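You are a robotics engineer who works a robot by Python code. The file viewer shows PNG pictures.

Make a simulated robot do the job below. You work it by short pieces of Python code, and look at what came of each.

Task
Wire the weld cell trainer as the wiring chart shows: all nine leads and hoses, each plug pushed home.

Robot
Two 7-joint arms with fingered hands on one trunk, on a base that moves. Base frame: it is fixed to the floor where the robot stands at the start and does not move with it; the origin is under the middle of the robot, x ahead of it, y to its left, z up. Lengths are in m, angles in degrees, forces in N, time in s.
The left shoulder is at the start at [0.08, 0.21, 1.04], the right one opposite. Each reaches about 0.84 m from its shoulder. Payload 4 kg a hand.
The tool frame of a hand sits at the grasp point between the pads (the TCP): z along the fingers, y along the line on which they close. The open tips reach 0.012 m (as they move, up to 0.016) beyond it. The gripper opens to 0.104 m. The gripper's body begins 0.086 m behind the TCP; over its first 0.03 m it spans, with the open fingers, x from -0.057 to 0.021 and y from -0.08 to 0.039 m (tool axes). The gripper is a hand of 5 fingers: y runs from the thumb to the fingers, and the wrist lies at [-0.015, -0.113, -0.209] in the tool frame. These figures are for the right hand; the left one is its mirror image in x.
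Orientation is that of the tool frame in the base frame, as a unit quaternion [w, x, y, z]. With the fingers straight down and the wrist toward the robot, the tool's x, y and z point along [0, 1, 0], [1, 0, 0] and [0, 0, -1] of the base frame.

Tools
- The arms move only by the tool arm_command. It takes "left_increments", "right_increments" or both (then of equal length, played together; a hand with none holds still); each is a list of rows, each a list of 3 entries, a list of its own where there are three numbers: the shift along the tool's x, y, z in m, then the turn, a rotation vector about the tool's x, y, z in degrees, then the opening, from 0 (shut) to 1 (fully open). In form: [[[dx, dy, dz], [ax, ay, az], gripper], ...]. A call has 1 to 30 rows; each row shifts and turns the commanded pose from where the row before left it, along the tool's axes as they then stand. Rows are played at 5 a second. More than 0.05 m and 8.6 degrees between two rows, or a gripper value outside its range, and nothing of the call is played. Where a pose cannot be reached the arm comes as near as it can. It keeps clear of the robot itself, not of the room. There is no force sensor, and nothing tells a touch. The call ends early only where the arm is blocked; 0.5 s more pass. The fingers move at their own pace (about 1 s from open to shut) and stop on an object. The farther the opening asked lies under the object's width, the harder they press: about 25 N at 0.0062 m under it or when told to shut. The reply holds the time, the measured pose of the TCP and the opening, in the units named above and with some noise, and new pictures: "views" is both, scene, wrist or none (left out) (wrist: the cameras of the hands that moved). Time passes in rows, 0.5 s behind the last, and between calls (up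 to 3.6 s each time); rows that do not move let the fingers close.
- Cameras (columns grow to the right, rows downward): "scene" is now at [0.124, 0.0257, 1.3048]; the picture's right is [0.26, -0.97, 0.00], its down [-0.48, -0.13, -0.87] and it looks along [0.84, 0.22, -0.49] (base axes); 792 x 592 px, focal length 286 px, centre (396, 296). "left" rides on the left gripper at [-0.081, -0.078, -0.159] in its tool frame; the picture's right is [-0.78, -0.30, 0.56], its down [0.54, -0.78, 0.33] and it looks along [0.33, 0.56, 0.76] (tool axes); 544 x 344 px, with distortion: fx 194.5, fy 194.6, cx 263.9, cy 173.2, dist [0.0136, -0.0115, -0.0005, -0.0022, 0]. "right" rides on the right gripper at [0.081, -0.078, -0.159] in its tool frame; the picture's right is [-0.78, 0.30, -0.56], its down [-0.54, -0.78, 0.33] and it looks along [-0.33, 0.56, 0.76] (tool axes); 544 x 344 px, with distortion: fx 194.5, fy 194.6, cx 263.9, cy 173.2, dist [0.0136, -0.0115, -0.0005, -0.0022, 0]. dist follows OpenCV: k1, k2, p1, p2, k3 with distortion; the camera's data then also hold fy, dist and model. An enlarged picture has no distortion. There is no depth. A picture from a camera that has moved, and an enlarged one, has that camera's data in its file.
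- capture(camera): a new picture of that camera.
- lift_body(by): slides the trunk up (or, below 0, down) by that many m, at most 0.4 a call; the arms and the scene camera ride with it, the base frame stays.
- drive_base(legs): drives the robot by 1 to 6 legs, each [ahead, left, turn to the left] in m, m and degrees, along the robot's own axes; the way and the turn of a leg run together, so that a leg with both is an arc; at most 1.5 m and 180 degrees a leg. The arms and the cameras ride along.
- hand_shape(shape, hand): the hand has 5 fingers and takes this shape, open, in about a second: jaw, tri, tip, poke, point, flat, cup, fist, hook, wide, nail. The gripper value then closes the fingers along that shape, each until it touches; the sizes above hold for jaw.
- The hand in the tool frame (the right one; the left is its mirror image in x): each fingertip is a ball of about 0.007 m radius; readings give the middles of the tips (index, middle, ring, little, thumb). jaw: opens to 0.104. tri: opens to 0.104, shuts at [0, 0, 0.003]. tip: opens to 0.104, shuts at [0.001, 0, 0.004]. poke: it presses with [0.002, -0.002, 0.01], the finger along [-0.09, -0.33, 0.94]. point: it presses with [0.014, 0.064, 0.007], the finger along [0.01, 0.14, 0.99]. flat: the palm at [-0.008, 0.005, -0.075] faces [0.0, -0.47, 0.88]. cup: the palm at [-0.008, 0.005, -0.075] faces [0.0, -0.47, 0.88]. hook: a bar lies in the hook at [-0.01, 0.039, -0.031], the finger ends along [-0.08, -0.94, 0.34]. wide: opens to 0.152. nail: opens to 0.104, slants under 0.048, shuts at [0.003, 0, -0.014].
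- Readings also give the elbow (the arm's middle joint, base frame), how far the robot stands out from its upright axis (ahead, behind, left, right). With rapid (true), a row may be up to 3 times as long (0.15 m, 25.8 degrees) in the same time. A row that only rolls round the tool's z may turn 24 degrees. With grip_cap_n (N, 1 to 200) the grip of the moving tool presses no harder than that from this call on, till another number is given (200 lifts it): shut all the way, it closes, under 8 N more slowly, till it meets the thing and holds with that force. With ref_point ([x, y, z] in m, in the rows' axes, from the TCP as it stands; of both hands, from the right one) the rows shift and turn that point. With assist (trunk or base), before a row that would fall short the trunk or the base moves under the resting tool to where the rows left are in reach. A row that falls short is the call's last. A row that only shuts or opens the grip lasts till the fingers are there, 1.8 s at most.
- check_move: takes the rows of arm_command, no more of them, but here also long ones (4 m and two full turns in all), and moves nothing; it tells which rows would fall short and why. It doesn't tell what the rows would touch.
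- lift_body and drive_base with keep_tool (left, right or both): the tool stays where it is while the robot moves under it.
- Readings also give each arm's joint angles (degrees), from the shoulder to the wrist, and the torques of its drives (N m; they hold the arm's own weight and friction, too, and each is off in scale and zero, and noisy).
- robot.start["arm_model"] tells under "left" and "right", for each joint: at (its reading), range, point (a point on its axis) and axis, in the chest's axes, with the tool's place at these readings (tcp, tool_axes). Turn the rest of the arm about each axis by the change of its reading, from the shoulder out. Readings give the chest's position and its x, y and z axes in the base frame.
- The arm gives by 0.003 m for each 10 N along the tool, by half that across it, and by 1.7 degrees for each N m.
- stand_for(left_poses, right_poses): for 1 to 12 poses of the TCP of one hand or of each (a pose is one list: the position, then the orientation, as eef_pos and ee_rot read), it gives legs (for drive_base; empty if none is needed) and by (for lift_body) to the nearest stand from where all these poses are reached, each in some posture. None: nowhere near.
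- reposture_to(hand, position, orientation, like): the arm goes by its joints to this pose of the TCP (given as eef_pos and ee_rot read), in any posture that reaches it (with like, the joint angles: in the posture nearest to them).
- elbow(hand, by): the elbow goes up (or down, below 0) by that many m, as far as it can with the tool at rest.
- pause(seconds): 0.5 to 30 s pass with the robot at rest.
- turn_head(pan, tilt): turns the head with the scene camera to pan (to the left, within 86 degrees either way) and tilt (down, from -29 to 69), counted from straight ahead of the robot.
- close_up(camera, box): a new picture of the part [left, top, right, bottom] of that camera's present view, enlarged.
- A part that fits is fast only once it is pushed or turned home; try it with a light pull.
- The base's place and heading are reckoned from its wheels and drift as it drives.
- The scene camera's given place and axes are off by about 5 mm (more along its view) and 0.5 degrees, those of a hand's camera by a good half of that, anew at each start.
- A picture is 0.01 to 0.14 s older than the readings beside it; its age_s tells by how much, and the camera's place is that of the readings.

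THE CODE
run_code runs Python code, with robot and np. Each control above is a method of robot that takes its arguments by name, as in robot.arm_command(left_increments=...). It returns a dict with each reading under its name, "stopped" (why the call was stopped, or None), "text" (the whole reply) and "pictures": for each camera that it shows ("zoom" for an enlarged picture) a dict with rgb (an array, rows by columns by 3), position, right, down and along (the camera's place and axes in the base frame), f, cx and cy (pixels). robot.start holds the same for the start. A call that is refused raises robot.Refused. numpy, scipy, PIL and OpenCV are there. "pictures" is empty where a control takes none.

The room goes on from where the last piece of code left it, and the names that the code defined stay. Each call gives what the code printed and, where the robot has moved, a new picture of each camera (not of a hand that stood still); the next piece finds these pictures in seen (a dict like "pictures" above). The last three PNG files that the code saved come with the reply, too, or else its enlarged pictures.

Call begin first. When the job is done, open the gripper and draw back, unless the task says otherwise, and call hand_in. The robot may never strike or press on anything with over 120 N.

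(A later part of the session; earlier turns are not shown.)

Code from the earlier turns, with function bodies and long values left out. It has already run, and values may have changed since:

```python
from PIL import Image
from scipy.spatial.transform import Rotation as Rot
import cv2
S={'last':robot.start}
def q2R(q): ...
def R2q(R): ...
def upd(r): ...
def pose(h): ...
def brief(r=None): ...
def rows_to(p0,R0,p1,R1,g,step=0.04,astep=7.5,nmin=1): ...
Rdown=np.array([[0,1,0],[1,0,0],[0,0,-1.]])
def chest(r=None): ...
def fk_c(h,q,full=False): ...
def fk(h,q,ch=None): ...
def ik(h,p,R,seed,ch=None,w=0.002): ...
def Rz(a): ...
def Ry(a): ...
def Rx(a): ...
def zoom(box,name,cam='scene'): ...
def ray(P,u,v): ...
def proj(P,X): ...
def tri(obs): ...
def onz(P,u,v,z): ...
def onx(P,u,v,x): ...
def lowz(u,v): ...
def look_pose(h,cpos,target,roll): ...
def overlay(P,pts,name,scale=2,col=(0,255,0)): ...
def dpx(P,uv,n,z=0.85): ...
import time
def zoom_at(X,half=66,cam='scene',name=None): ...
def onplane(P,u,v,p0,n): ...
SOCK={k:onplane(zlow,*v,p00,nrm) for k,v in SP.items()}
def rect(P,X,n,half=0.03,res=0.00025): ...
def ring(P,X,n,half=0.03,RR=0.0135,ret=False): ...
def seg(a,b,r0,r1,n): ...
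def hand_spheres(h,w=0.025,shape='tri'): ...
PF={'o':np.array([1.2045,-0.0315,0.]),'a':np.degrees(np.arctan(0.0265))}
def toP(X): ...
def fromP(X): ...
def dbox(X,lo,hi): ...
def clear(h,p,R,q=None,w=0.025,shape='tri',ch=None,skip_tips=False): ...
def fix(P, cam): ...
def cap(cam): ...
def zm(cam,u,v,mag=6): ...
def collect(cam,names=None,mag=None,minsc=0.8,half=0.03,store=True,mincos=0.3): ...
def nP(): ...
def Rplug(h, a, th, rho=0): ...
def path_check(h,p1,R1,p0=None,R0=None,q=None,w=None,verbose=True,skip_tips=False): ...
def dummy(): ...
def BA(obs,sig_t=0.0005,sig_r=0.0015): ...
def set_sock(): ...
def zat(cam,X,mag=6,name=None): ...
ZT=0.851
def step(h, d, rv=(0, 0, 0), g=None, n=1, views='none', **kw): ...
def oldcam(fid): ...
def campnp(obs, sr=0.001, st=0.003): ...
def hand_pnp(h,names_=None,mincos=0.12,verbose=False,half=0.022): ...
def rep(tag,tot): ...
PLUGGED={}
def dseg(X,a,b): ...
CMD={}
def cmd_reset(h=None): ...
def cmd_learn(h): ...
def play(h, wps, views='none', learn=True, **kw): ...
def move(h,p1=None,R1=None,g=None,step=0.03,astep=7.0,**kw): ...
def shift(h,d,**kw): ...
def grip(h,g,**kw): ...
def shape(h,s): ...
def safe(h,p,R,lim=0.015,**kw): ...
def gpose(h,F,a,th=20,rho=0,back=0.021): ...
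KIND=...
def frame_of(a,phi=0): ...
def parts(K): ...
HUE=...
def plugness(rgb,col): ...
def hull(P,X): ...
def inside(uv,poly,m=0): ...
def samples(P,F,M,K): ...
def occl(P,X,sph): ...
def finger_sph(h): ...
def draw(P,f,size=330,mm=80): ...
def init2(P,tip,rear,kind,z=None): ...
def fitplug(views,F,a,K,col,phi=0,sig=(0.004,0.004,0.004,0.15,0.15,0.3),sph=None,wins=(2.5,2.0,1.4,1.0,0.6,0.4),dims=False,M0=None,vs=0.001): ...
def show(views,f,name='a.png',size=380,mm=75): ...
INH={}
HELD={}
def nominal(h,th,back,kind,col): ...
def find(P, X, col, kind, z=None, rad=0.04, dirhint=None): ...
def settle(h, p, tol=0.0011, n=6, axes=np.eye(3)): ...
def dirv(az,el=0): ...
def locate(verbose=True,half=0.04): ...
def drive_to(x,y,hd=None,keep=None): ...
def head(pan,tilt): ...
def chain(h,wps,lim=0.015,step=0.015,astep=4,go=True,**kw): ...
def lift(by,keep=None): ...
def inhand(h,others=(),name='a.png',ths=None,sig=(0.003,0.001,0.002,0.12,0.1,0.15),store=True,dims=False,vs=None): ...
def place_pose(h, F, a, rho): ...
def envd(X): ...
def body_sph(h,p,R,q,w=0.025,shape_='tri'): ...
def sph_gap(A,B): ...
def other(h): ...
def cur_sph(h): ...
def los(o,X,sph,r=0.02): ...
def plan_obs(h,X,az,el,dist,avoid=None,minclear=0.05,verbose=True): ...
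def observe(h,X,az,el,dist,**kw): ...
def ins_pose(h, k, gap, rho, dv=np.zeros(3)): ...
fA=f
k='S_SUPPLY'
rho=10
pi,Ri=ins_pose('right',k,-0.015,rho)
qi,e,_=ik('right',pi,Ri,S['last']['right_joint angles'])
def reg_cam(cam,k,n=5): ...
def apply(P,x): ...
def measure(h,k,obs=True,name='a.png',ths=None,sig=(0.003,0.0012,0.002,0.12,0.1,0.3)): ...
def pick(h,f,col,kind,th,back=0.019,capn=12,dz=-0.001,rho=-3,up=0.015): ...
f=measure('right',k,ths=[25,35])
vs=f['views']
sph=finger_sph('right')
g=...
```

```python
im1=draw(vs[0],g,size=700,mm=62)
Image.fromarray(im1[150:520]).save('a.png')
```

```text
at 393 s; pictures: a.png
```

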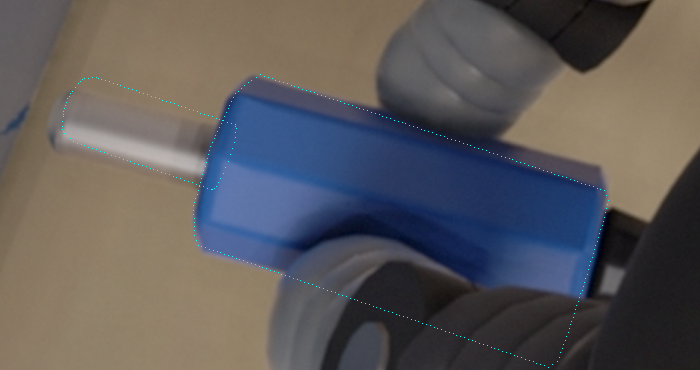

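```python
NB=12
def edgemaps(P,F):
    c=proj(P,F)[0]; pxm=P['f']/((F-P['position'])@P['along'])/1000; ppm=4.0; sz=360; sc=ppm/pxm
    A=np.array([[sc,0,sz/2-sc*(c[0]-.5)],[0,sc,sz/2-sc*(c[1]-.5)]]); src=P['rgb'] if sc>=0.9 else cv2.GaussianBlur(P['rgb'],(0,0),0.45/sc)
    im=cv2.warpAffine(src,A,(sz,sz),flags=cv2.INTER_CUBIC,borderMode=cv2.BORDER_REPLICATE)
    lab=cv2.cvtColor(((im/255.)**0.8).astype(np.float32),cv2.COLOR_RGB2LAB)*[1.0,1.4,1.4]; lab=cv2.GaussianBlur(lab.astype(np.float32),(0,0),max(1.0,0.7*sc))
    gx=cv2.Sobel(lab,-1,1,0)/8; gy=cv2.Sobel(lab,-1,0,1)/8; J=[(gx*gx).sum(2),(gx*gy).sum(2),(gy*gy).sum(2)]
    E=[]
    for b in range(NB):
        t=np.pi*b/NB; cs,sn=np.cos(t),np.sin(t); rn=np.sqrt(np.maximum(J[0]*cs*cs+2*J[1]*cs*sn+J[2]*sn*sn,0)); rt=np.sqrt(np.maximum(J[0]*sn*sn-2*J[1]*cs*sn+J[2]*cs*cs,0))
        r=np.maximum(rn-1.5*rt,0); yy,xx=np.mgrid[:sz,:sz].astype(np.float32); e=r/(r+0.9)
        nb=(cv2.remap(rn,xx+np.float32(2.5*cs),yy+np.float32(2.5*sn),1)+cv2.remap(rn,xx-np.float32(2.5*cs),yy-np.float32(2.5*sn),1))/2
        E.append((e*np.clip(1.35-nb/(rn+0.05),0,1)).astype(np.float32))
    Q=dict(P,rgb=im,f=P['f']*sc,cx=sz/2+sc*(P['cx']-c[0]),cy=sz/2+sc*(P['cy']-c[1])); Q.pop('dist',None)
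    return Q,E
def lenient(rgb,col):
    hsv=cv2.cvtColor(cv2.GaussianBlur(rgb,(0,0),1.0),cv2.COLOR_RGB2HSV).astype(np.float32)
    if col in('blue','purple','green'):
        h0,dh,s0=HUE[col]; d=np.abs((hsv[...,0]-h0+90)%180-90); return np.clip(2-d/dh,0,1)*np.clip((hsv[...,1]-45)/30,0,1)
    return plugness(rgb,col)
def fit2(views,F,M0,K,col,sig=(0.003,0.002,0.003,0.12,0.1,0.3),sph=None,vs=0.0007,seed=0,sphs=None):
    rs=np.random.RandomState(seed); nv=len(views); L,D,l,r=K['L'],K['D'],K['l'],K['r']; F0=np.array(F,float); C0=F0-M0[:,0]*0.010
    sig=np.r_[sig,[vs]*(2*nv-2)]; pre=[]
    for i,P in enumerate(views):
        Q,E=edgemaps(P,C0); sp=sph if sphs is None else sphs[i]; ok=np.ones((360,360),np.float32)
        if sp is not None:
            dC=np.linalg.norm(C0-Q['position'])
            for s in sp:
                d=(s[:3]-Q['position'])@Q['along']
                if np.linalg.norm(s[:3]-Q['position'])<dC+0.001 and d>0.02: u,v=proj(Q,s[:3])[0]; cv2.circle(ok,(int(u),int(v)),int(Q['f']*(s[3]+0.0004)/d),0,-1)
        pre.append((Q,E,ok,lenient(Q['rgb'],col)))
    tv=np.radians(22.5+45*np.arange(8)); tf=np.radians(45*np.arange(8)); Rb=D/2/np.cos(np.radians(22.5))*0.995
    Vr=np.c_[np.zeros(8),np.cos(tv),np.sin(tv)]; Nf=np.c_[np.zeros(8),np.cos(tf),np.sin(tf)]; Tf=np.c_[np.zeros(8),-np.sin(tf),np.cos(tf)]; ex=np.array([1.,0,0])
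    ss=np.linspace(-L+0.002,-0.002,12); tt=np.linspace(-0.3,0.3,3)*D*0.414; sp_=np.linspace(0.002,l-0.0025,7)
    def pose_of(x):
        M=M0@Rot.from_rotvec(np.c_[np.zeros(len(x)),x[:,3],x[:,4]]).as_matrix()@Rot.from_rotvec(np.outer(x[:,5],ex)).as_matrix()
        return C0+x[:,:3]@M0.T+M[:,:,0]*0.010,M
    def score(x,maps,parts_=False):
        Fs,Ms=pose_of(x); n=len(x); tot=np.zeros(n); det=[]
        for i,(Q,E,ok,pl) in enumerate(maps):
            Fv=Fs if i==0 else Fs+np.outer(x[:,4+2*i],Q['right'])+np.outer(x[:,5+2*i],Q['down'])
            Mc=np.c_[Q['right'],Q['down'],Q['along']]; t=(Fv-Q['position'])@Mc; Rm=np.einsum('ji,njk->nik',Mc,Ms)
            v=-np.einsum('nji,nj->ni',Rm,t-Rm[:,:,0]*L/2); v/=np.linalg.norm(v,axis=1)[:,None]
            fv=v@Nf.T; fv2=np.roll(fv,-1,1); sil=(fv>0)!=(fv2>0); wl=np.where(sil,1.0,((fv>0.1)&(fv2>0.1))*0.55)
            side=np.cross(ex,v); side/=np.linalg.norm(side,axis=1)[:,None]; far=np.cross(side,ex)*-np.sign(v[:,:1]+1e-9)*-1; far*=-np.sign((far*v).sum(1))[:,None]*np.sign(v[:,:1]+1e-9)
            pts=[];dirs=[];w=[]
            pts.append(np.broadcast_to((Vr[:,None]*Rb+ss[None,:,None]*ex).reshape(1,-1,3),(n,96,3))); dirs.append(np.broadcast_to(ex,(n,96,3))); w.append(np.repeat(wl,12,1))
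            for s0,sg in ((-0.0002,1),(-L+0.0002,-1)):
                pts.append(np.broadcast_to((Nf[:,None]*(D/2-0.0002)+tt[None,:,None]*Tf[:,None]+s0*ex).reshape(1,-1,3),(n,24,3))); dirs.append(np.broadcast_to(np.repeat(Tf,3,0),(n,24,3)))
                fe=(sg*v[:,:1]>0); w.append(np.repeat(np.where((fv>0)!=fe,1.0,(fe&(fv>0))*0.3)*np.clip(np.abs(side@Tf.T)*1.3,0,1),3,1)*1.3)
            for sg in (1,-1): pts.append(sg*r*side[:,None]+sp_[None,:,None]*ex); dirs.append(np.broadcast_to(ex,(n,7,3))); w.append(np.full((n,7),1.6))
            e=0.45*r
            for an in (-0.9,-0.45,0,0.45,0.9):
                nn=np.cross(v,side); nn*=np.sign(nn[:,:1]); nr=np.cos(an)*nn+np.sin(an)*side; rad=nr*[0,1,1]; rad=rad/np.maximum(np.linalg.norm(rad,axis=1),0.3)[:,None]
                pts.append(((l-e)*ex+(r-e)*rad+e*nr)[:,None]); dirs.append((-np.sin(an)*nn+np.cos(an)*side)[:,None]); w.append(np.full((n,1),1.5))
            m=sum(a.shape[1] for a in w); sr=np.linspace(-L+0.002,-0.0015,8)
            for o in (-0.4,0.4,-0.66,0.66): pts.append(o*D*side[:,None]+sr[None,:,None]*ex)
            Pt=np.concatenate(pts,1); W=np.concatenate(w,1); Dr=np.concatenate(dirs,1)
            Y=Pt@Rm.transpose(0,2,1)+t[:,None]; u=Q['cx']+Q['f']*Y[...,0]/Y[...,2]; vv=Q['cy']+Q['f']*Y[...,1]/Y[...,2]
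            Dc=Dr@Rm.transpose(0,2,1); Ym=Y[:,:m]; du=Dc[...,0]-Ym[...,0]/Ym[...,2]*Dc[...,2]; dv=Dc[...,1]-Ym[...,1]/Ym[...,2]*Dc[...,2]
            b=np.round((np.arctan2(dv,du)+np.pi/2)/np.pi*NB).astype(int)%NB
            u=np.clip(u,0,358.99); vv=np.clip(vv,0,358.99); iu=u.astype(int); iv=vv.astype(int); fu=(u-iu)[:,:m]; fw=(vv-iv)[:,:m]; a_,b_=iv[:,:m],iu[:,:m]
            val=(E[b,a_,b_]*(1-fu)+E[b,a_,b_+1]*fu)*(1-fw)+(E[b,a_+1,b_]*(1-fu)+E[b,a_+1,b_+1]*fu)*fw
            o=ok[iv,iu]; W=W*o[:,:m]; s=(W*(val-0.08)).sum(1); pv=(pl[iv,iu]*o)[:,m:]
            tot+=s+0.35*(pv[:,:16].sum(1)-pv[:,16:].sum(1)); det.append(round(float((W*val).sum()/W.sum()),2))
        tot-=0.5*((x/sig)**2).sum(1)*0.7
        return det if parts_ else tot
    def mp(s): return [(Q,np.stack([cv2.GaussianBlur(e,(0,0),s)*(1+0.45*s) for e in E]),ok,pl) for Q,E,ok,pl in pre]
    stages=[mp(3.5),mp(1.8),mp(0.8)]; res=[]
    for rep in range(3):
        mu=np.zeros(len(sig)); mu[5]=np.clip((rep-1)*0.26,-sig[5],sig[5]); Cv=np.diag((np.minimum(sig,[0.003]*3+[0.2]*3+[1]*(len(sig)-6))*0.8)**2)
        for maps,its in zip(stages,(5,5,6)):
            for it in range(its):
                x=rs.multivariate_normal(mu/sig,Cv/np.outer(sig,sig),260)*sig; s=score(x,maps); el=x[np.argsort(-s)[:30]]
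                dd=el-mu; Cv=0.35*Cv+0.65*dd.T@dd/30; mu=el.mean(0)
            Cv=Cv+np.diag(np.minimum(sig,[0.0003]*3+[0.015,0.015,0.06]+[0.0002]*(len(sig)-6))**2)
        res.append((score(mu[None],stages[-1])[0],mu))
    res.sort(key=lambda t:-t[0]); x=res[0][1]; Fs,Ms=pose_of(x[None]); F,M=Fs[0],Ms[0]
    alt=[(round(float(s),1),round(float(np.linalg.norm((lambda a,b:a[0]+b[0][:,0]*l)(*pose_of(m[None]))-F-M[:,0]*l)*1000),1)) for s,m in res]
    return dict(F=F,M=M,a=M[:,0],K=K,tip=F+M[:,0]*l,q=score(x[None],stages[-1],True),alt=alt,sh=[np.zeros(3)]+[x[4+2*i]*views[i]['right']+x[5+2*i]*views[i]['down'] for i in range(1,nv)])
t=time.time(); g2=fit2(vs,g['F'],g['M'],KIND['hose'],'blue',sph=sph); print(time.time()-t,g2['F'],g2['a'],g2['tip']-g['tip'],g2['q'],g2['alt'],g2['sh'])
show(vs,g2,size=480,mm=65)
```

```text
2.311387300491333 [ 1.1871 -0.7295  0.9024] [0.992  0.084  0.0945] [0.0004 0.0019 0.0011] [0.58, 0.55] [(86.8, 0.0), (86.7, 0.1), (86.7, 0.0)] [array([0., 0., 0.]), array([0.0001, 0.    , 0.0001])]
at 393 s; pictures: a.png
```

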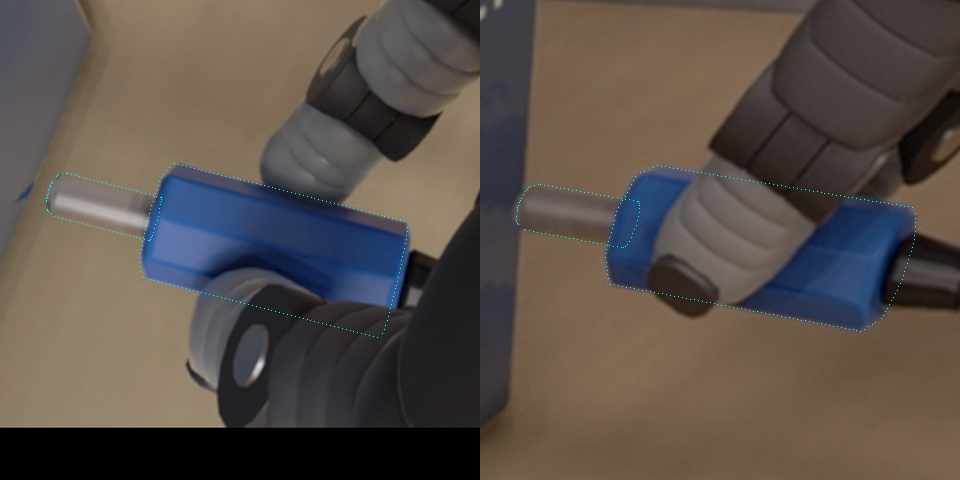

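```python
def inhand(h,others=(),name='a.png',ths=None,sig=(0.003,0.002,0.003,0.15,0.1,0.3),store=True,vs=None):
    p,R=pose(h); Ft,Mt=INH[h]; kind,col=HELD[h]; m=1 if h=='right' else -1
    ft=np.array(S['last'][h+'_fingertips']); fg=ft[:2].mean(0) if S['last'][h+'_shape']=='tri' else ft[0]; Cn=(fg+ft[4])/2
    c=p+R@(Ft-Mt[:,0]*0.008); views=vs or [zat(h,c,6)]+[zat(o,c,6) for o in others]
    starts=[(Ft,Mt)]; back=np.clip((Ft-Cn)@Mt[:,0],0.012,0.026)
    for th in (ths or []):
        t=np.radians(th); at=np.array([m*np.cos(t),0,np.sin(t)]); ut=np.array([m*np.sin(t),0,-np.cos(t)])
        starts.append((Cn+back*at,np.c_[at,np.cross(ut,at),ut]))
    sph=finger_sph(h); fs=[fit2(views,p+R@F0,R@M0,KIND[kind],col,sig=sig,sph=sph) for F0,M0 in starts]
    f=max(fs,key=lambda f:f['alt'][0][0]); Fn,Mn=R.T@(f['F']-p),R.T@f['M']; at=Mn[:,0]
    u=np.cross(at,[0,m*1.,0]); u/=np.linalg.norm(u); off=np.array([at@(Fn-Cn),(Fn-at*(at@(Fn-Cn))-Cn)[1],-u@(Fn-Cn)])
    print('in hand theta %.1f yaw %.1f'%(np.degrees(np.arctan2(at[2],abs(at[0]))),np.degrees(np.arcsin(at[1]))),'vs pinch (fwd,side,up)',(off*1000).round(1),'tip moved',((Fn+at*0.013-Ft-Mt[:,0]*0.013)*1000).round(1),f['q'],f['alt'])
    if store: INH[h]=(Fn,Mn)
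    if name: show(views,f,name)
    f['views']=views; f['off']=off
    return f
f=measure('right',k,name=None); bias=f['bias']
r=move('right',*ins_pose('right',k,0.012,rho,-bias),step=0.006,astep=3)
f=measure('right',k,name=None); bias=(bias+f['bias'])/2
r=move('right',*ins_pose('right',k,0.005,rho,-bias),step=0.004,astep=3)
f=measure('right',k)
```

```text
in hand theta 30.4 yaw -4.2 vs pinch (fwd,side,up) [18.3  0.1 -2.1] tip moved [ 0.8 -2.1 -0.4] [0.58, 0.55] [(86.8, 0.0), (86.8, 0.1), (86.8, 0.1)]
S_SUPPLY tip (in,left,up) mm [-18.6   5.5   2.4] axis left 3.4 up 5.4 deg | rings 3 0.6 5 0.3 bias [-1.3  1.3  0.3] landing [ 1.6 -0.6  0.2] w 0.0084
in hand theta 29.7 yaw -3.7 vs pinch (fwd,side,up) [15.5 -0.8 -1.4] tip moved [-1.9 -0.5 -2.3] [0.63, 0.51] [(86.2, 0.0), (86.2, 0.0), (86.1, 0.2)]
S_SUPPLY tip (in,left,up) mm [-11.   -0.3   1.6] axis left -0.9 up 0.6 deg | rings 3 0.3 5 0.3 bias [1.2 0.8 0.6] landing [ 1.  -0.   0.1] w 0.0084
in hand theta 29.5 yaw -3.4 vs pinch (fwd,side,up) [15.9 -1.2 -2.3] tip moved [0.2 0.5 0.9] [0.64, 0.45] [(84.1, 0.0), (84.0, 0.0), (83.9, 0.3)]
S_SUPPLY tip (in,left,up) mm [-2.7 -0.1  0. ] axis left -0.6 up 0.3 deg | rings 3 0.7 5 0.3 bias [0.5 0.7 0.4] landing [0.9 0.7 0.7] w 0.0084
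at 396 s; pictures: scene, right, a.png
```

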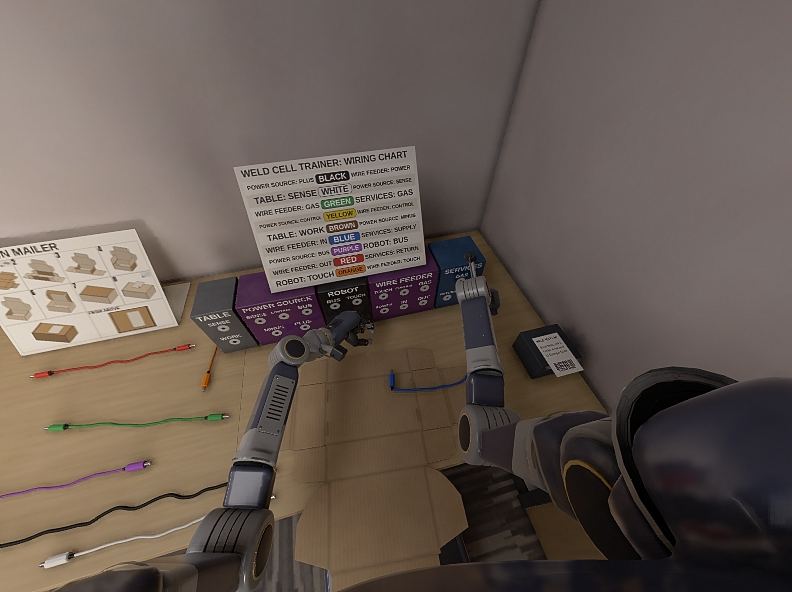

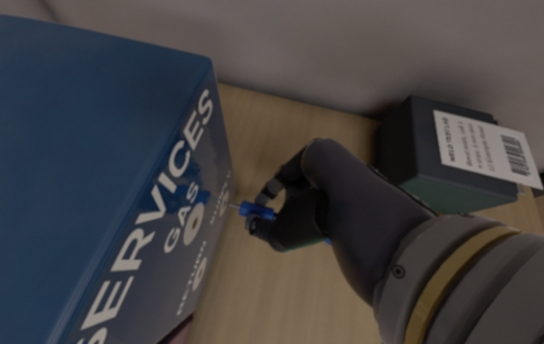

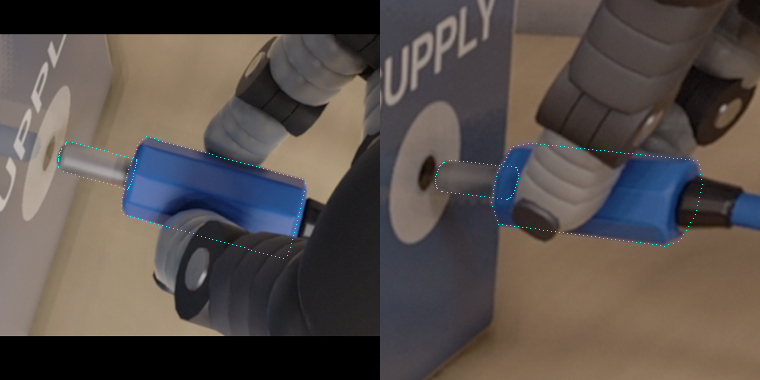

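```python
bias=(bias*2+f['bias'])/3
r=move('right',*ins_pose('right',k,-0.005,rho,-bias),step=0.0025,learn=False)
f=measure('right',k); print(r['right_joint torques'])
```

```text
in hand theta 30.2 yaw -3.4 vs pinch (fwd,side,up) [17.8 -0.3 -0.7] tip moved [ 2.   0.4 -0.4] [0.63, 0.36] [(75.3, 0.0), (75.2, 0.1), (75.2, 0.3)]
S_SUPPLY tip (in,left,up) mm [4.1 0.4 0.1] axis left -0.1 up -0.7 deg | rings 2 0.0 5 0.4 bias [-0.1  2.5 -0.2] landing [-2.2 -0.3 -0.5] w 0.0098
[-1.87, 11.25, -1.91, 5.31, -0.31, 1.1, 0.02]
at 397 s; pictures: scene, right, a.png
```

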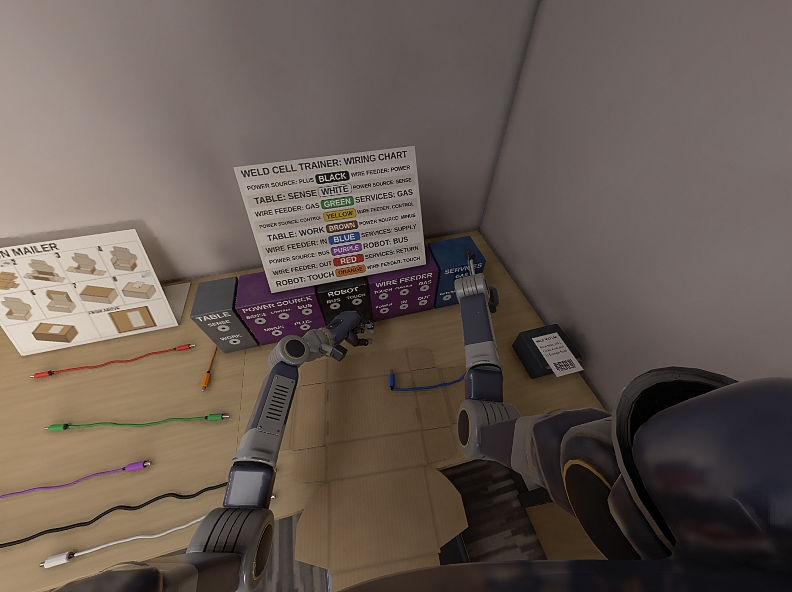

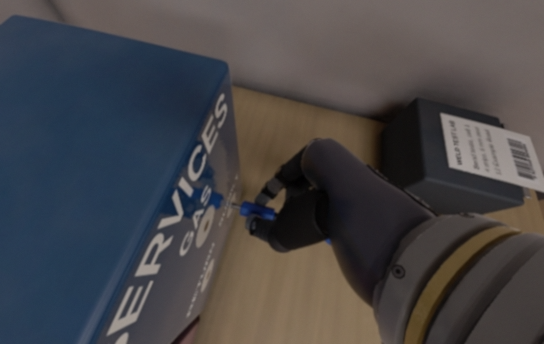

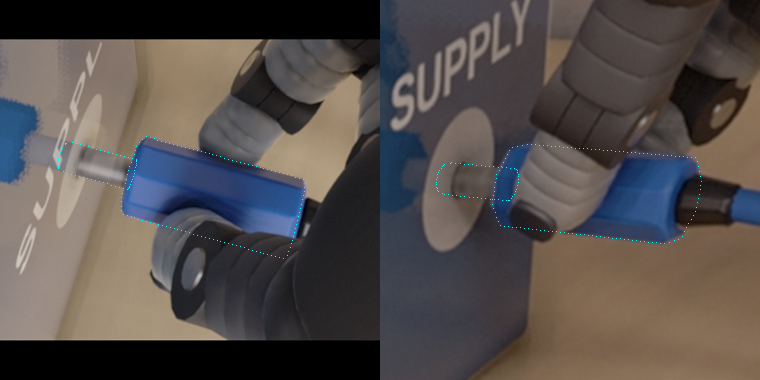

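```python
r=shift('right',nP()*0.006,step=0.002,learn=False)
f=measure('right',k,name='b.png'); print(r['right_joint torques'])
r=shift('right',nP()*0.006,step=0.002,learn=False)
f=measure('right',k); print(r['right_joint torques'])
```

```text
in hand theta 33.3 yaw -1.7 vs pinch (fwd,side,up) [16.7 -1.7 -0.8] tip moved [-1.9  0.   0.9] [0.66, 0.32] [(73.7, 0.0), (73.7, 0.2), (73.5, 0.4)]
S_SUPPLY tip (in,left,up) mm [ 7.5  0.3 -0.7] axis left -1.2 up -4.0 deg | rings 1 0.0 4 0.2 bias [0.2 1.4 0.1] landing [-3.8  0.3  0.2] w 0.0099
[-2.09, 12.87, -1.59, 5.3, -0.35, 1.51, 0.29]
in hand theta 29.4 yaw -5.0 vs pinch (fwd,side,up) [15.7 -1.2 -1.2] tip moved [-1.2 -1.4 -2.2] [0.52, 0.34] [(62.5, 0.0), (62.4, 0.0), (62.2, 0.2)]
S_SUPPLY tip (in,left,up) mm [ 9.  -0.7 -0.1] axis left 1.2 up 0.1 deg | rings 0 0 4 0.2 bias [0. 0. 0.] landing [-6.1 -0.7 -0.7] w 0.01
[-2.77, 14.67, -2.51, 6.13, 0.0, 2.37, 0.32]
at 400 s; pictures: scene, right, b.png, a.png
```

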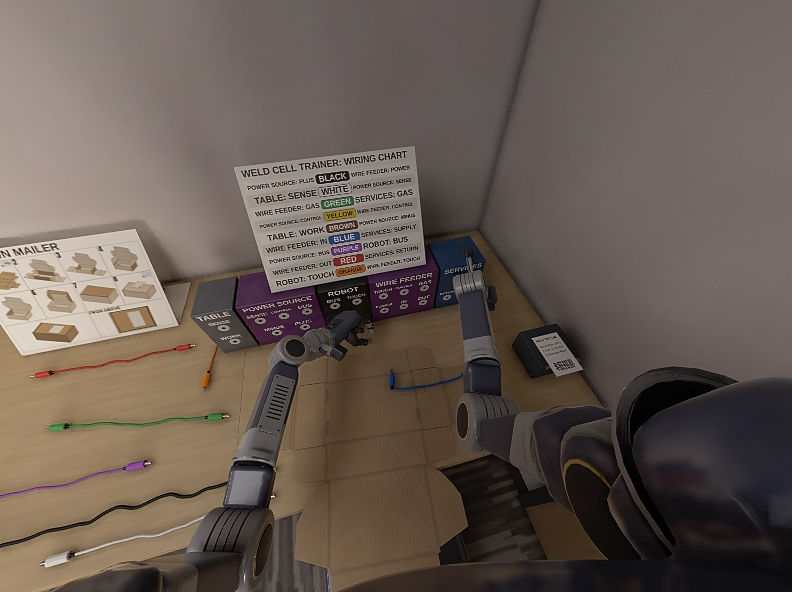

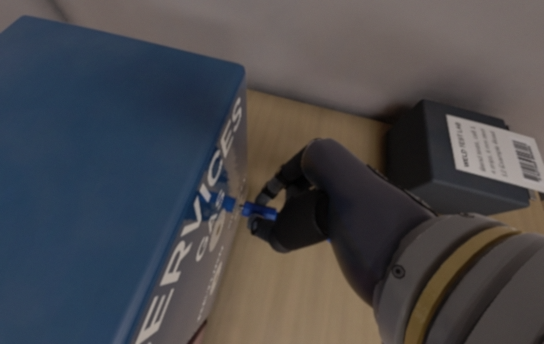

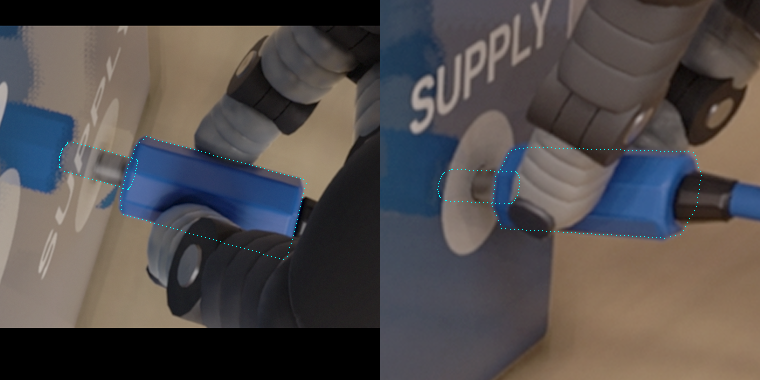

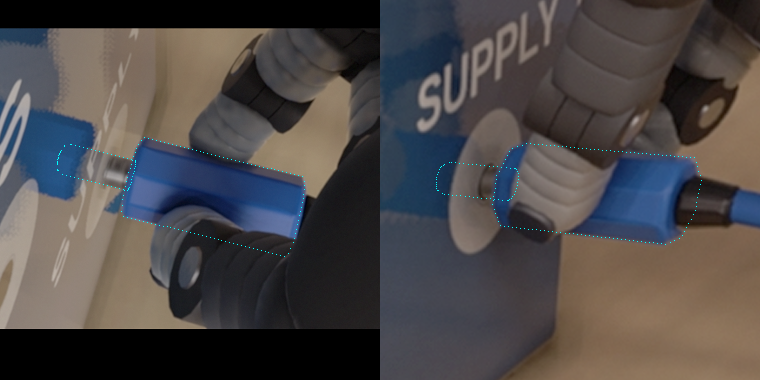

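```python
r=grip('right',0.0,grip_cap_n=25)
r=shift('right',nP()*0.006,step=0.002,learn=False)
f=measure('right',k,name='b.png'); print(r['right_joint torques'])
r=shift('right',nP()*0.005,step=0.002,learn=False)
f=measure('right',k); print(r['right_joint torques'])
```

```text
in hand theta 24.6 yaw -5.5 vs pinch (fwd,side,up) [15.5 -1.4 -1.8] tip moved [ 1.3  0.3 -1.9] [0.46, 0.25] [(51.0, 0.0), (51.0, 0.4), (50.7, 0.1)]
S_SUPPLY tip (in,left,up) mm [14.2 -0.3  3.3] axis left 1.1 up 4.7 deg | rings 0 0 4 0.5 bias [0. 0. 0.] landing [-7.1  0.4  0.5] w 0.0087
[-3.14, 16.56, -2.81, 6.38, -0.08, 2.97, 0.36]
in hand theta 28.2 yaw -4.7 vs pinch (fwd,side,up) [14.6  0.5 -1.6] tip moved [-3.7  2.4  1.4] [0.43, 0.32] [(53.2, 0.0), (53.1, 0.1), (53.0, 0.1)]
S_SUPPLY tip (in,left,up) mm [14.7 -1.5  0.6] axis left 0.6 up 1.0 deg | rings 0 0 4 0.6 bias [0. 0. 0.] landing [-8.9  0.9  1.2] w 0.0086
[-3.46, 16.39, -3.29, 6.05, 0.16, 3.47, 0.41]
at 402 s; pictures: scene, right, b.png, a.png
```

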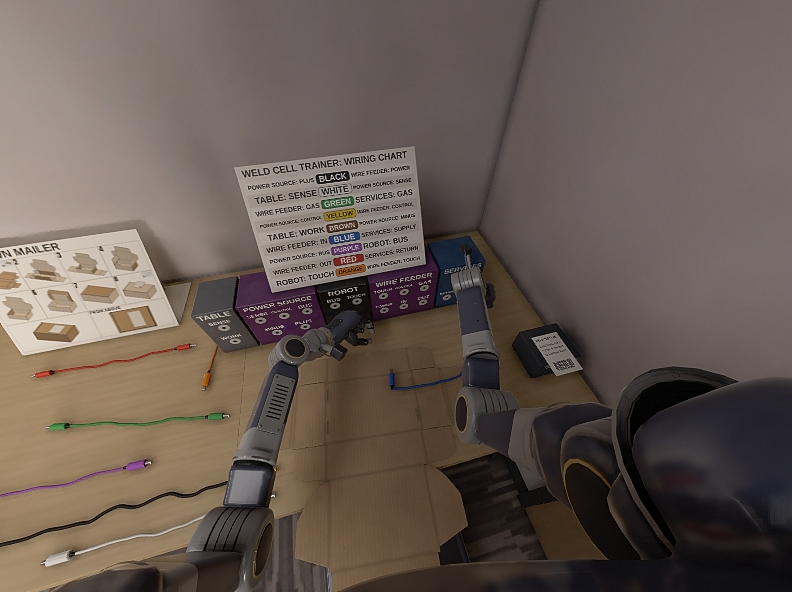

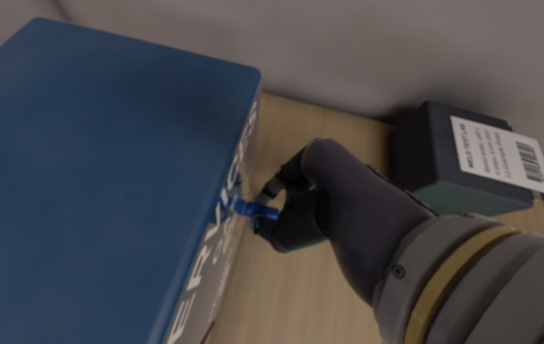

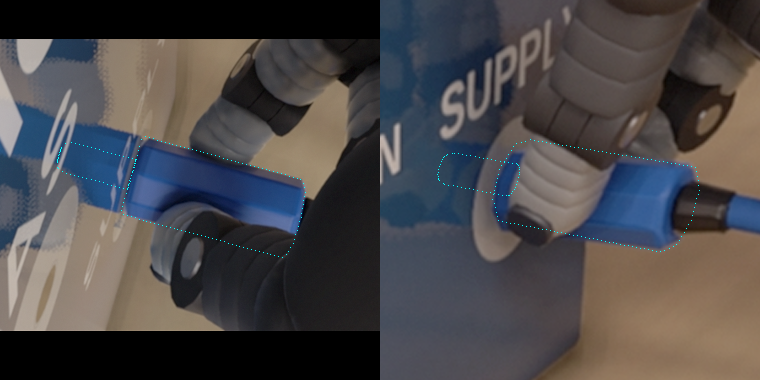

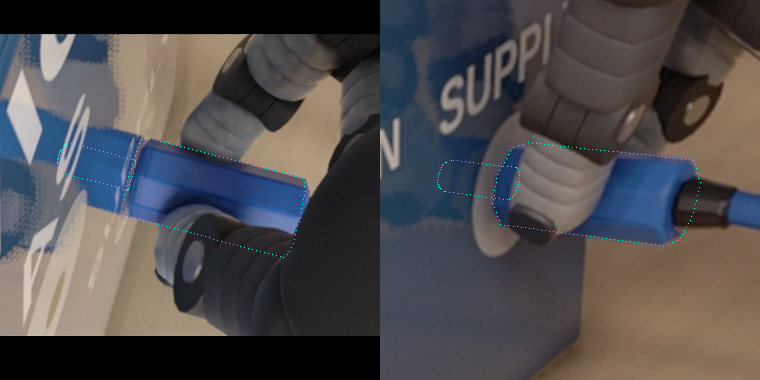

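```python
def seated(k,cams_,col,kind,name='a.png'):
    K=KIND[kind]; vs=[]
    for c in cams_:
        x,n,e=reg_cam(c,k); vs.append(apply(zat(c,SOCK[k]-nP()*0.018,6),x))
    f=fit2(vs,SOCK[k],frame_of(nP()),dict(K,l=0.0026),col,sig=(0.003,0.0004,0.0004,0.02,0.02,0.4)); f['K']=K
    e=Rz(PF['a']).T@(f['F']-SOCK[k]); print(k,'shoulder (in,left,up) mm',(e*1000).round(1),f['q'],f['alt'])
    if name: show(vs,f,name)
    return e
r=shift('right',-nP()*0.009,step=0.003,learn=False); print(r['right_joint torques'])
r=shift('right',-nP()*0.003,step=0.003,learn=False); print(r['right_joint torques'])
r=shift('right',nP()*0.003,step=0.003,learn=False); print(r['right_joint torques'])
r=grip('right',0.27)
r=shift('right',[-0.012,0,0.03],step=0.008)
r=shift('right',[-0.06,0,0.03],step=0.02)
PLUGGED[k]='blue'
e=seated(k,['right','left'],'blue','hose')
```

```text
[-2.43, 11.37, -2.04, 5.52, -0.09, 1.27, 0.06]
[-1.75, 9.89, -1.0, 5.39, -0.53, 0.38, 0.01]
[-1.51, 12.66, -2.15, 5.93, -0.47, 1.04, 0.18]
S_SUPPLY shoulder (in,left,up) mm [-0.4  0.5 -0.2] [0.51, 0.45] [(89.9, 0.0), (89.8, 0.1), (89.0, 0.0)]
at 409 s; pictures: scene, right, a.png
```

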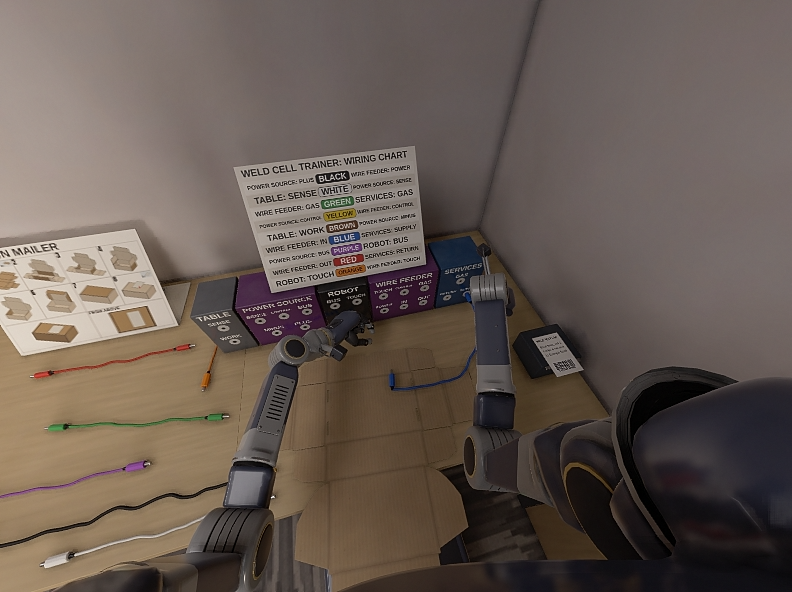

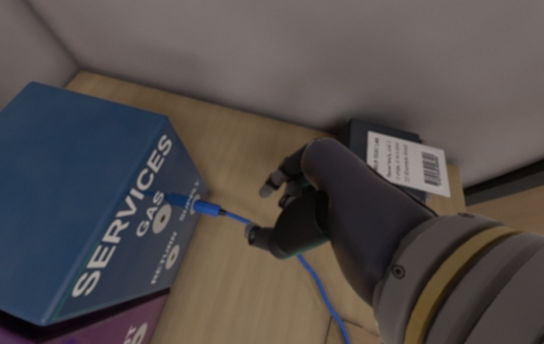

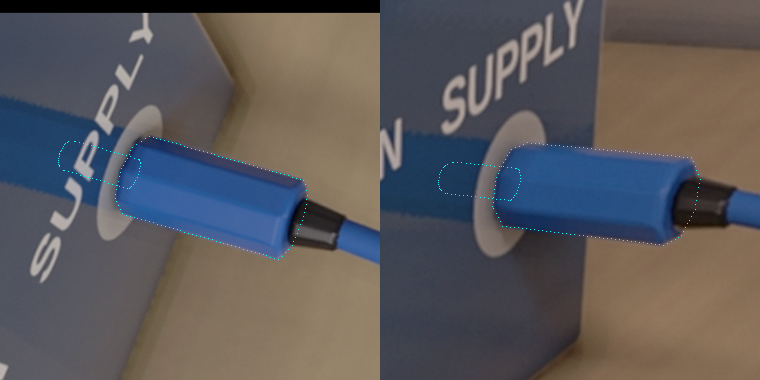

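```python
def azof(a): return float(np.degrees(np.arctan2(a[1],a[0])))
def spot(X,col,kind,z=ZT,cam='scene',rad=0.04,dirhint=None):
    zA=zat(cam,X,6 if cam=='scene' else 3); F,a,sc=find(zA,X,col,kind,z=z,rad=rad,dirhint=dirhint)
    print('spot',F,'az %.0f'%azof(a),'score %.2f'%sc); return dict(F=F,a=a,view=zA,col=col,kind=kind,z=z)
def hover(h,s,th=35,name='a.png',zsig=0.002,hz=0.05,usehead=True):
    col,kind=s['col'],s['kind']; pg,Rg=gpose(h,s['F'],s['a'],th,-3,0.019)
    r=safe(h,pg+[0,0,hz]-s['a']*0.02,Rg,lim=0.008)
    zB=zat(h,s['F']-s['a']*0.012,6); vs=[zB]+([s['view']] if usehead else [])
    f=fit2(vs,s['F'],frame_of(s['a']),KIND[kind],col,sig=(0.003,0.003,zsig,0.04,0.1,0.15),sphs=[finger_sph(h),None],vs=0.001)
    print('lying',f['F'],'az %.0f'%azof(f['a']),'under %.4f'%(f['F'][2]-KIND[kind]['D']/2),f['q'],f['alt'],(f['sh'][-1]*1000).round(1))
    if name: show(vs,f,name)
    return f
def held(h):
    w=S['last'][h+'_grip_width']
    if w<0.004: raise Exception('plug lost')
def align(h,k,rho,obs=True,ths=None,tol=1.0):
    f=measure(h,k,obs,name=None,ths=ths); held(h); B=[f['bias']]
    for gap in (0.011,0.005,0.0035,0.005,0.0035,0.005):
        if gap==0.011 and f['err'][0]>-0.013 and np.hypot(*f['err'][1:])<0.003: continue
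        r=move(h,*ins_pose(h,k,gap,rho,-np.mean(B,0)),step=0.006 if gap>0.01 else 0.004,astep=3); held(h)
        f=measure(h,k,obs,name=None)
        if np.abs(f['bias']).max()>0: B.append(f['bias'])
        if gap<0.01 and np.hypot(*f['err'][1:])<tol/1000 and np.abs(f['ax'][1:]).max()<0.045: break
    show(f['views'],f,'a.png'); return np.mean(B,0),f
def enter(h,k,rho,bias,obs=True):
    r=move(h,*ins_pose(h,k,-0.0065,rho,-bias),step=0.0025,learn=False); held(h)
    f=measure(h,k,obs,name='b.png'); return f
def tq(h): return S['last'][h+'_joint torques'][5]
def home(h,k,f,obs=True,over=0.011,capn=25):
    l=KIND[HELD[h][0]]['l']; p0=CMD[h][0].copy(); lag=(CMD[h][0]-pose(h)[0])@nP(); need=l-f['err'][0]-lag
    r=grip(h,0.0,grip_cap_n=capn)
    r=shift(h,nP()*(need+over),step=0.0025,learn=False); print('push lag %.1f'%((CMD[h][0]-pose(h)[0])@nP()*1000),'tq',tq(h))
    f=measure(h,k,obs,name='c.png'); return f
def release(h,k,g=0.27):
    lag=(CMD[h][0]-pose(h)[0])@nP()
    r=shift(h,-nP()*(lag+0.003),step=0.003,learn=False); t1=tq(h)
    r=shift(h,nP()*0.003,step=0.003,learn=False); print('light pull tq',t1,'rest',tq(h))
    r=grip(h,g); r=shift(h,[-0.012,0,0.03],step=0.008); r=shift(h,[-0.06,0,0.03],step=0.02); PLUGGED[k]=HELD[h][1]
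def set_observer(h,k,rho,th,kind,cands=((117,22,0.42),(117,22,0.48),(120,28,0.45),(112,25,0.55)),also=()):
    nominal(h,th,0.018,kind,'blue'); pi,Ri=ins_pose(h,k,-KIND[kind]['l'],rho); qi,e,_=ik(h,pi,Ri,S['last'][h+'_joint angles'])
    print('home pose q',qi.round(0),'err %.4f'%e,{a:b for a,b in clear(h,pi,Ri,qi,0.015,'tip').items() if b<0.05})
    for az,el,ds in cands:
        try: return observe(other(h),SOCK[k]-nP()*0.02,az if h=='right' else -az,el,ds,avoid=[body_sph(h,pi,Ri,qi)]+list(also),minclear=0.04)
        except Exception as ex: print(az,el,ds,ex)
k='WF_IN'; rho=10
r=set_observer('right',k,rho,35,'hose')
s=spot(onz(cap('scene'),392,380,0.862),'blue','hose',z=ZT+0.003)
f=hover('right',s)
```

```text
home pose q [-21.  25.   8.  63. -42. -69. 127.] err 0.0000 {'table': 0.041, 'card': 0.046, 'panel': 0.011}
obs [ 0.9715 -0.3598  1.0046] [  4.   3.  -0.  71.  86. -83.  27.] clear 0.062 gap 0.073 (-90, 0.0) los 0.001
spot [ 1.0248 -0.4432  0.8613] az -10 score 0.94
lying [ 1.0243 -0.4423  0.8603] az -10 under 0.8529 [0.78, 0.66] [(113.8, 0.0), (113.8, 0.3), (113.7, 0.3)] [-0.  -1.   0.2]
at 416 s; pictures: scene, right, left, a.png
```

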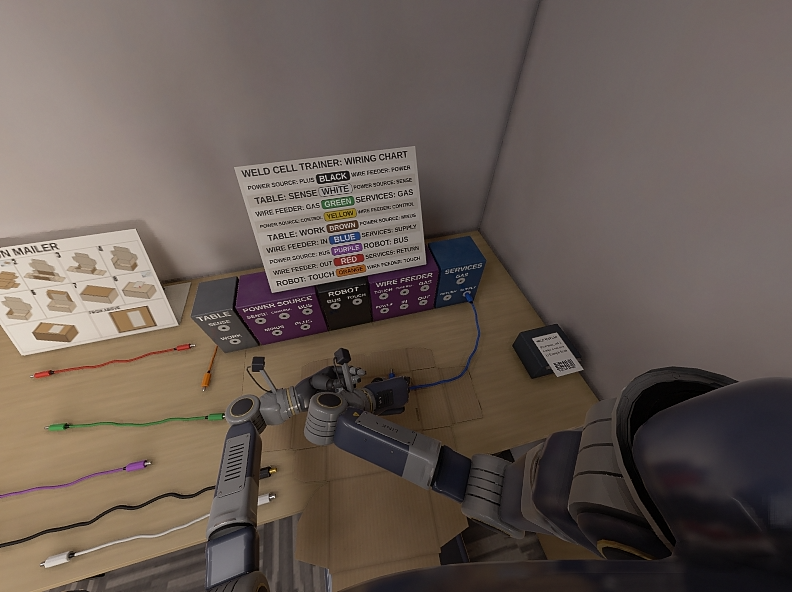

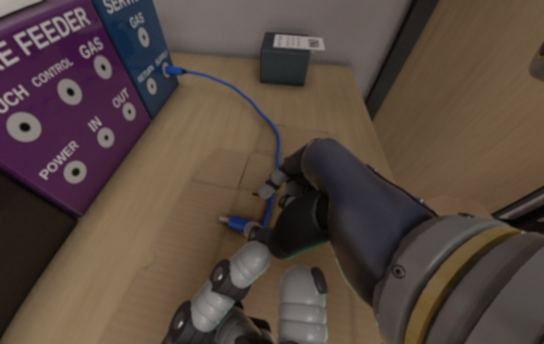

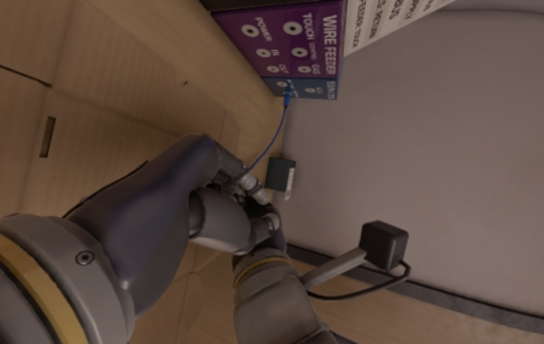

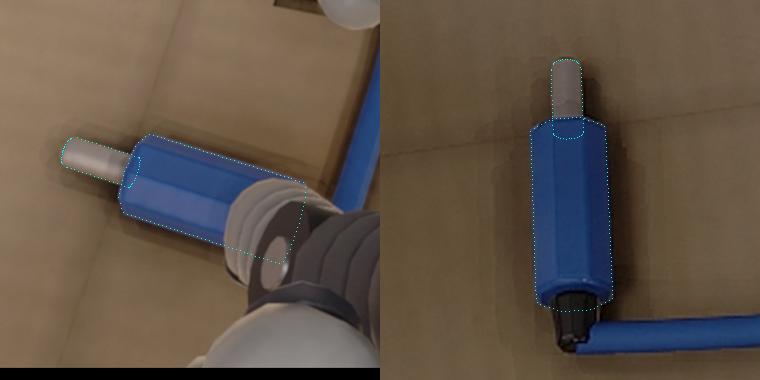

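```python
print('gap',sph_gap(cur_sph('left'),cur_sph('right')),(pose('right')[0]-CMD['right'][0])*1000,(pose('left')[0]-CMD['left'][0])*1000)
fB=f
r=shift('left',[0,0.15,0.0]); print('gap',sph_gap(cur_sph('left'),cur_sph('right')))
def path_check(h,p1,R1,p0=None,R0=None,q=None,w=None,verbose=True,skip_tips=False):
    if p0 is None: p0,R0=pose(h)
    q=np.array(S['last'][h+'_joint angles']) if q is None else q
    w=w or max(0.015,S['last'][h+'_grip_width']); dR=Rot.from_matrix(R0.T@R1).as_rotvec()
    n=int(max(1,np.ceil(np.linalg.norm(p1-p0)/0.04),np.ceil(np.degrees(np.linalg.norm(dR))/12)))
    worst={};em=0; O=cur_sph(other(h)); sh=S['last'][h+'_shape']
    for i in range(1,n+1):
        p=p0+(p1-p0)*i/n; R=R0@Rot.from_rotvec(dR*i/n).as_matrix()
        q,e,a=ik(h,p,R,q); em=max(em,e+a/300)
        c=clear(h,p,R,q,w,sh,skip_tips=skip_tips); c['arm-2cm']=round(sph_gap(body_sph(h,p,R,q,w,sh),O)-0.02,3)
        for k,v in c.items(): worst[k]=min(worst.get(k,9),v)
    if verbose: print('q',q.round(0),'err %.4f'%em,{k:v for k,v in worst.items() if v<0.06})
    return q,em,min(worst.values())
here=cur_sph('right')
r=set_observer('right',k,rho,35,'hose',cands=((112,22,0.5),(115,25,0.55)),also=[here]); print('gap',sph_gap(cur_sph('left'),cur_sph('right')))
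```

```text
gap 0.007539456432430626 [ 0.4341 -0.538   2.3224] [ 1.1395  0.1883 -0.2205]
gap 0.07960348122366191
home pose q [-14.  25.  -3.  62. -38. -71. 130.] err 0.0000 {'table': 0.041, 'card': 0.046, 'panel': 0.011}
obs [ 0.9644 -0.245   0.977 ] [  16.   18.    5.   59.   67. -109.   -4.] clear 0.061 gap 0.073 (-60, 0.0) los 0.000
gap 0.07412924147302229
at 419 s; pictures: scene, left
```

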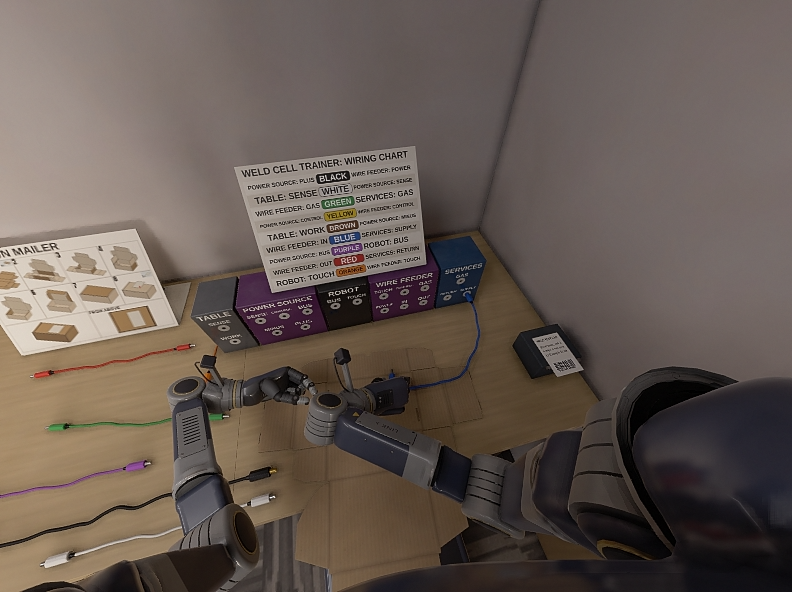

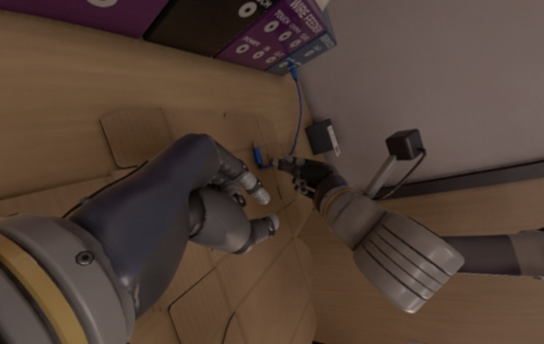

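```python
r=pick('right',fB,'blue','hose',35,up=0.025)
r=safe('right',*ins_pose('right',k,0.022,rho),lim=0.008,step=0.015,astep=4)
bias,f=align('right',k,rho,ths=[28])
```

```text
at grasp [0.4 2.7 1.9]
width 0.0104
in hand theta 34.1 yaw -8.0 vs pinch (fwd,side,up) [15.7 -0.8  0.8] tip moved [-0.3 -6.2 -3. ] [0.62, 0.54] [(87.2, 0.0), (87.2, 0.1), (87.1, 0.3)]
WF_IN tip (in,left,up) mm [-25.1   9.4   3.4] axis left 7.5 up 2.5 deg | rings 5 0.4 5 0.3 bias [0.1 0.9 0.1] landing [-1.1  2.2 -0.2] w 0.0103
in hand theta 34.0 yaw -7.9 vs pinch (fwd,side,up) [16.1 -2.3 -0.9] tip moved [-0.8 -1.5  1.5] [0.63, 0.44] [(81.5, 0.0), (81.3, 0.2), (81.3, 0.3)]
WF_IN tip (in,left,up) mm [-11.6   1.7   0.3] axis left -0.2 up 0.1 deg | rings 5 0.2 5 0.3 bias [-0.2 -0.1  0.3] landing [-0.6  0.8  1.2] w 0.0103
in hand theta 33.5 yaw -8.1 vs pinch (fwd,side,up) [14.1 -2.1 -0. ] tip moved [-1.   0.4 -2. ] [0.6, 0.46] [(80.4, 0.0), (80.1, 0.1), (74.3, 0.6)]
WF_IN tip (in,left,up) mm [-4.7  0.4  0.8] axis left -0.0 up 0.6 deg | rings 5 0.5 5 0.3 bias [0.6 1.3 0.1] landing [ 1.3 -0.2 -0.3] w 0.0103
at 431 s; pictures: scene, right, a.png
```

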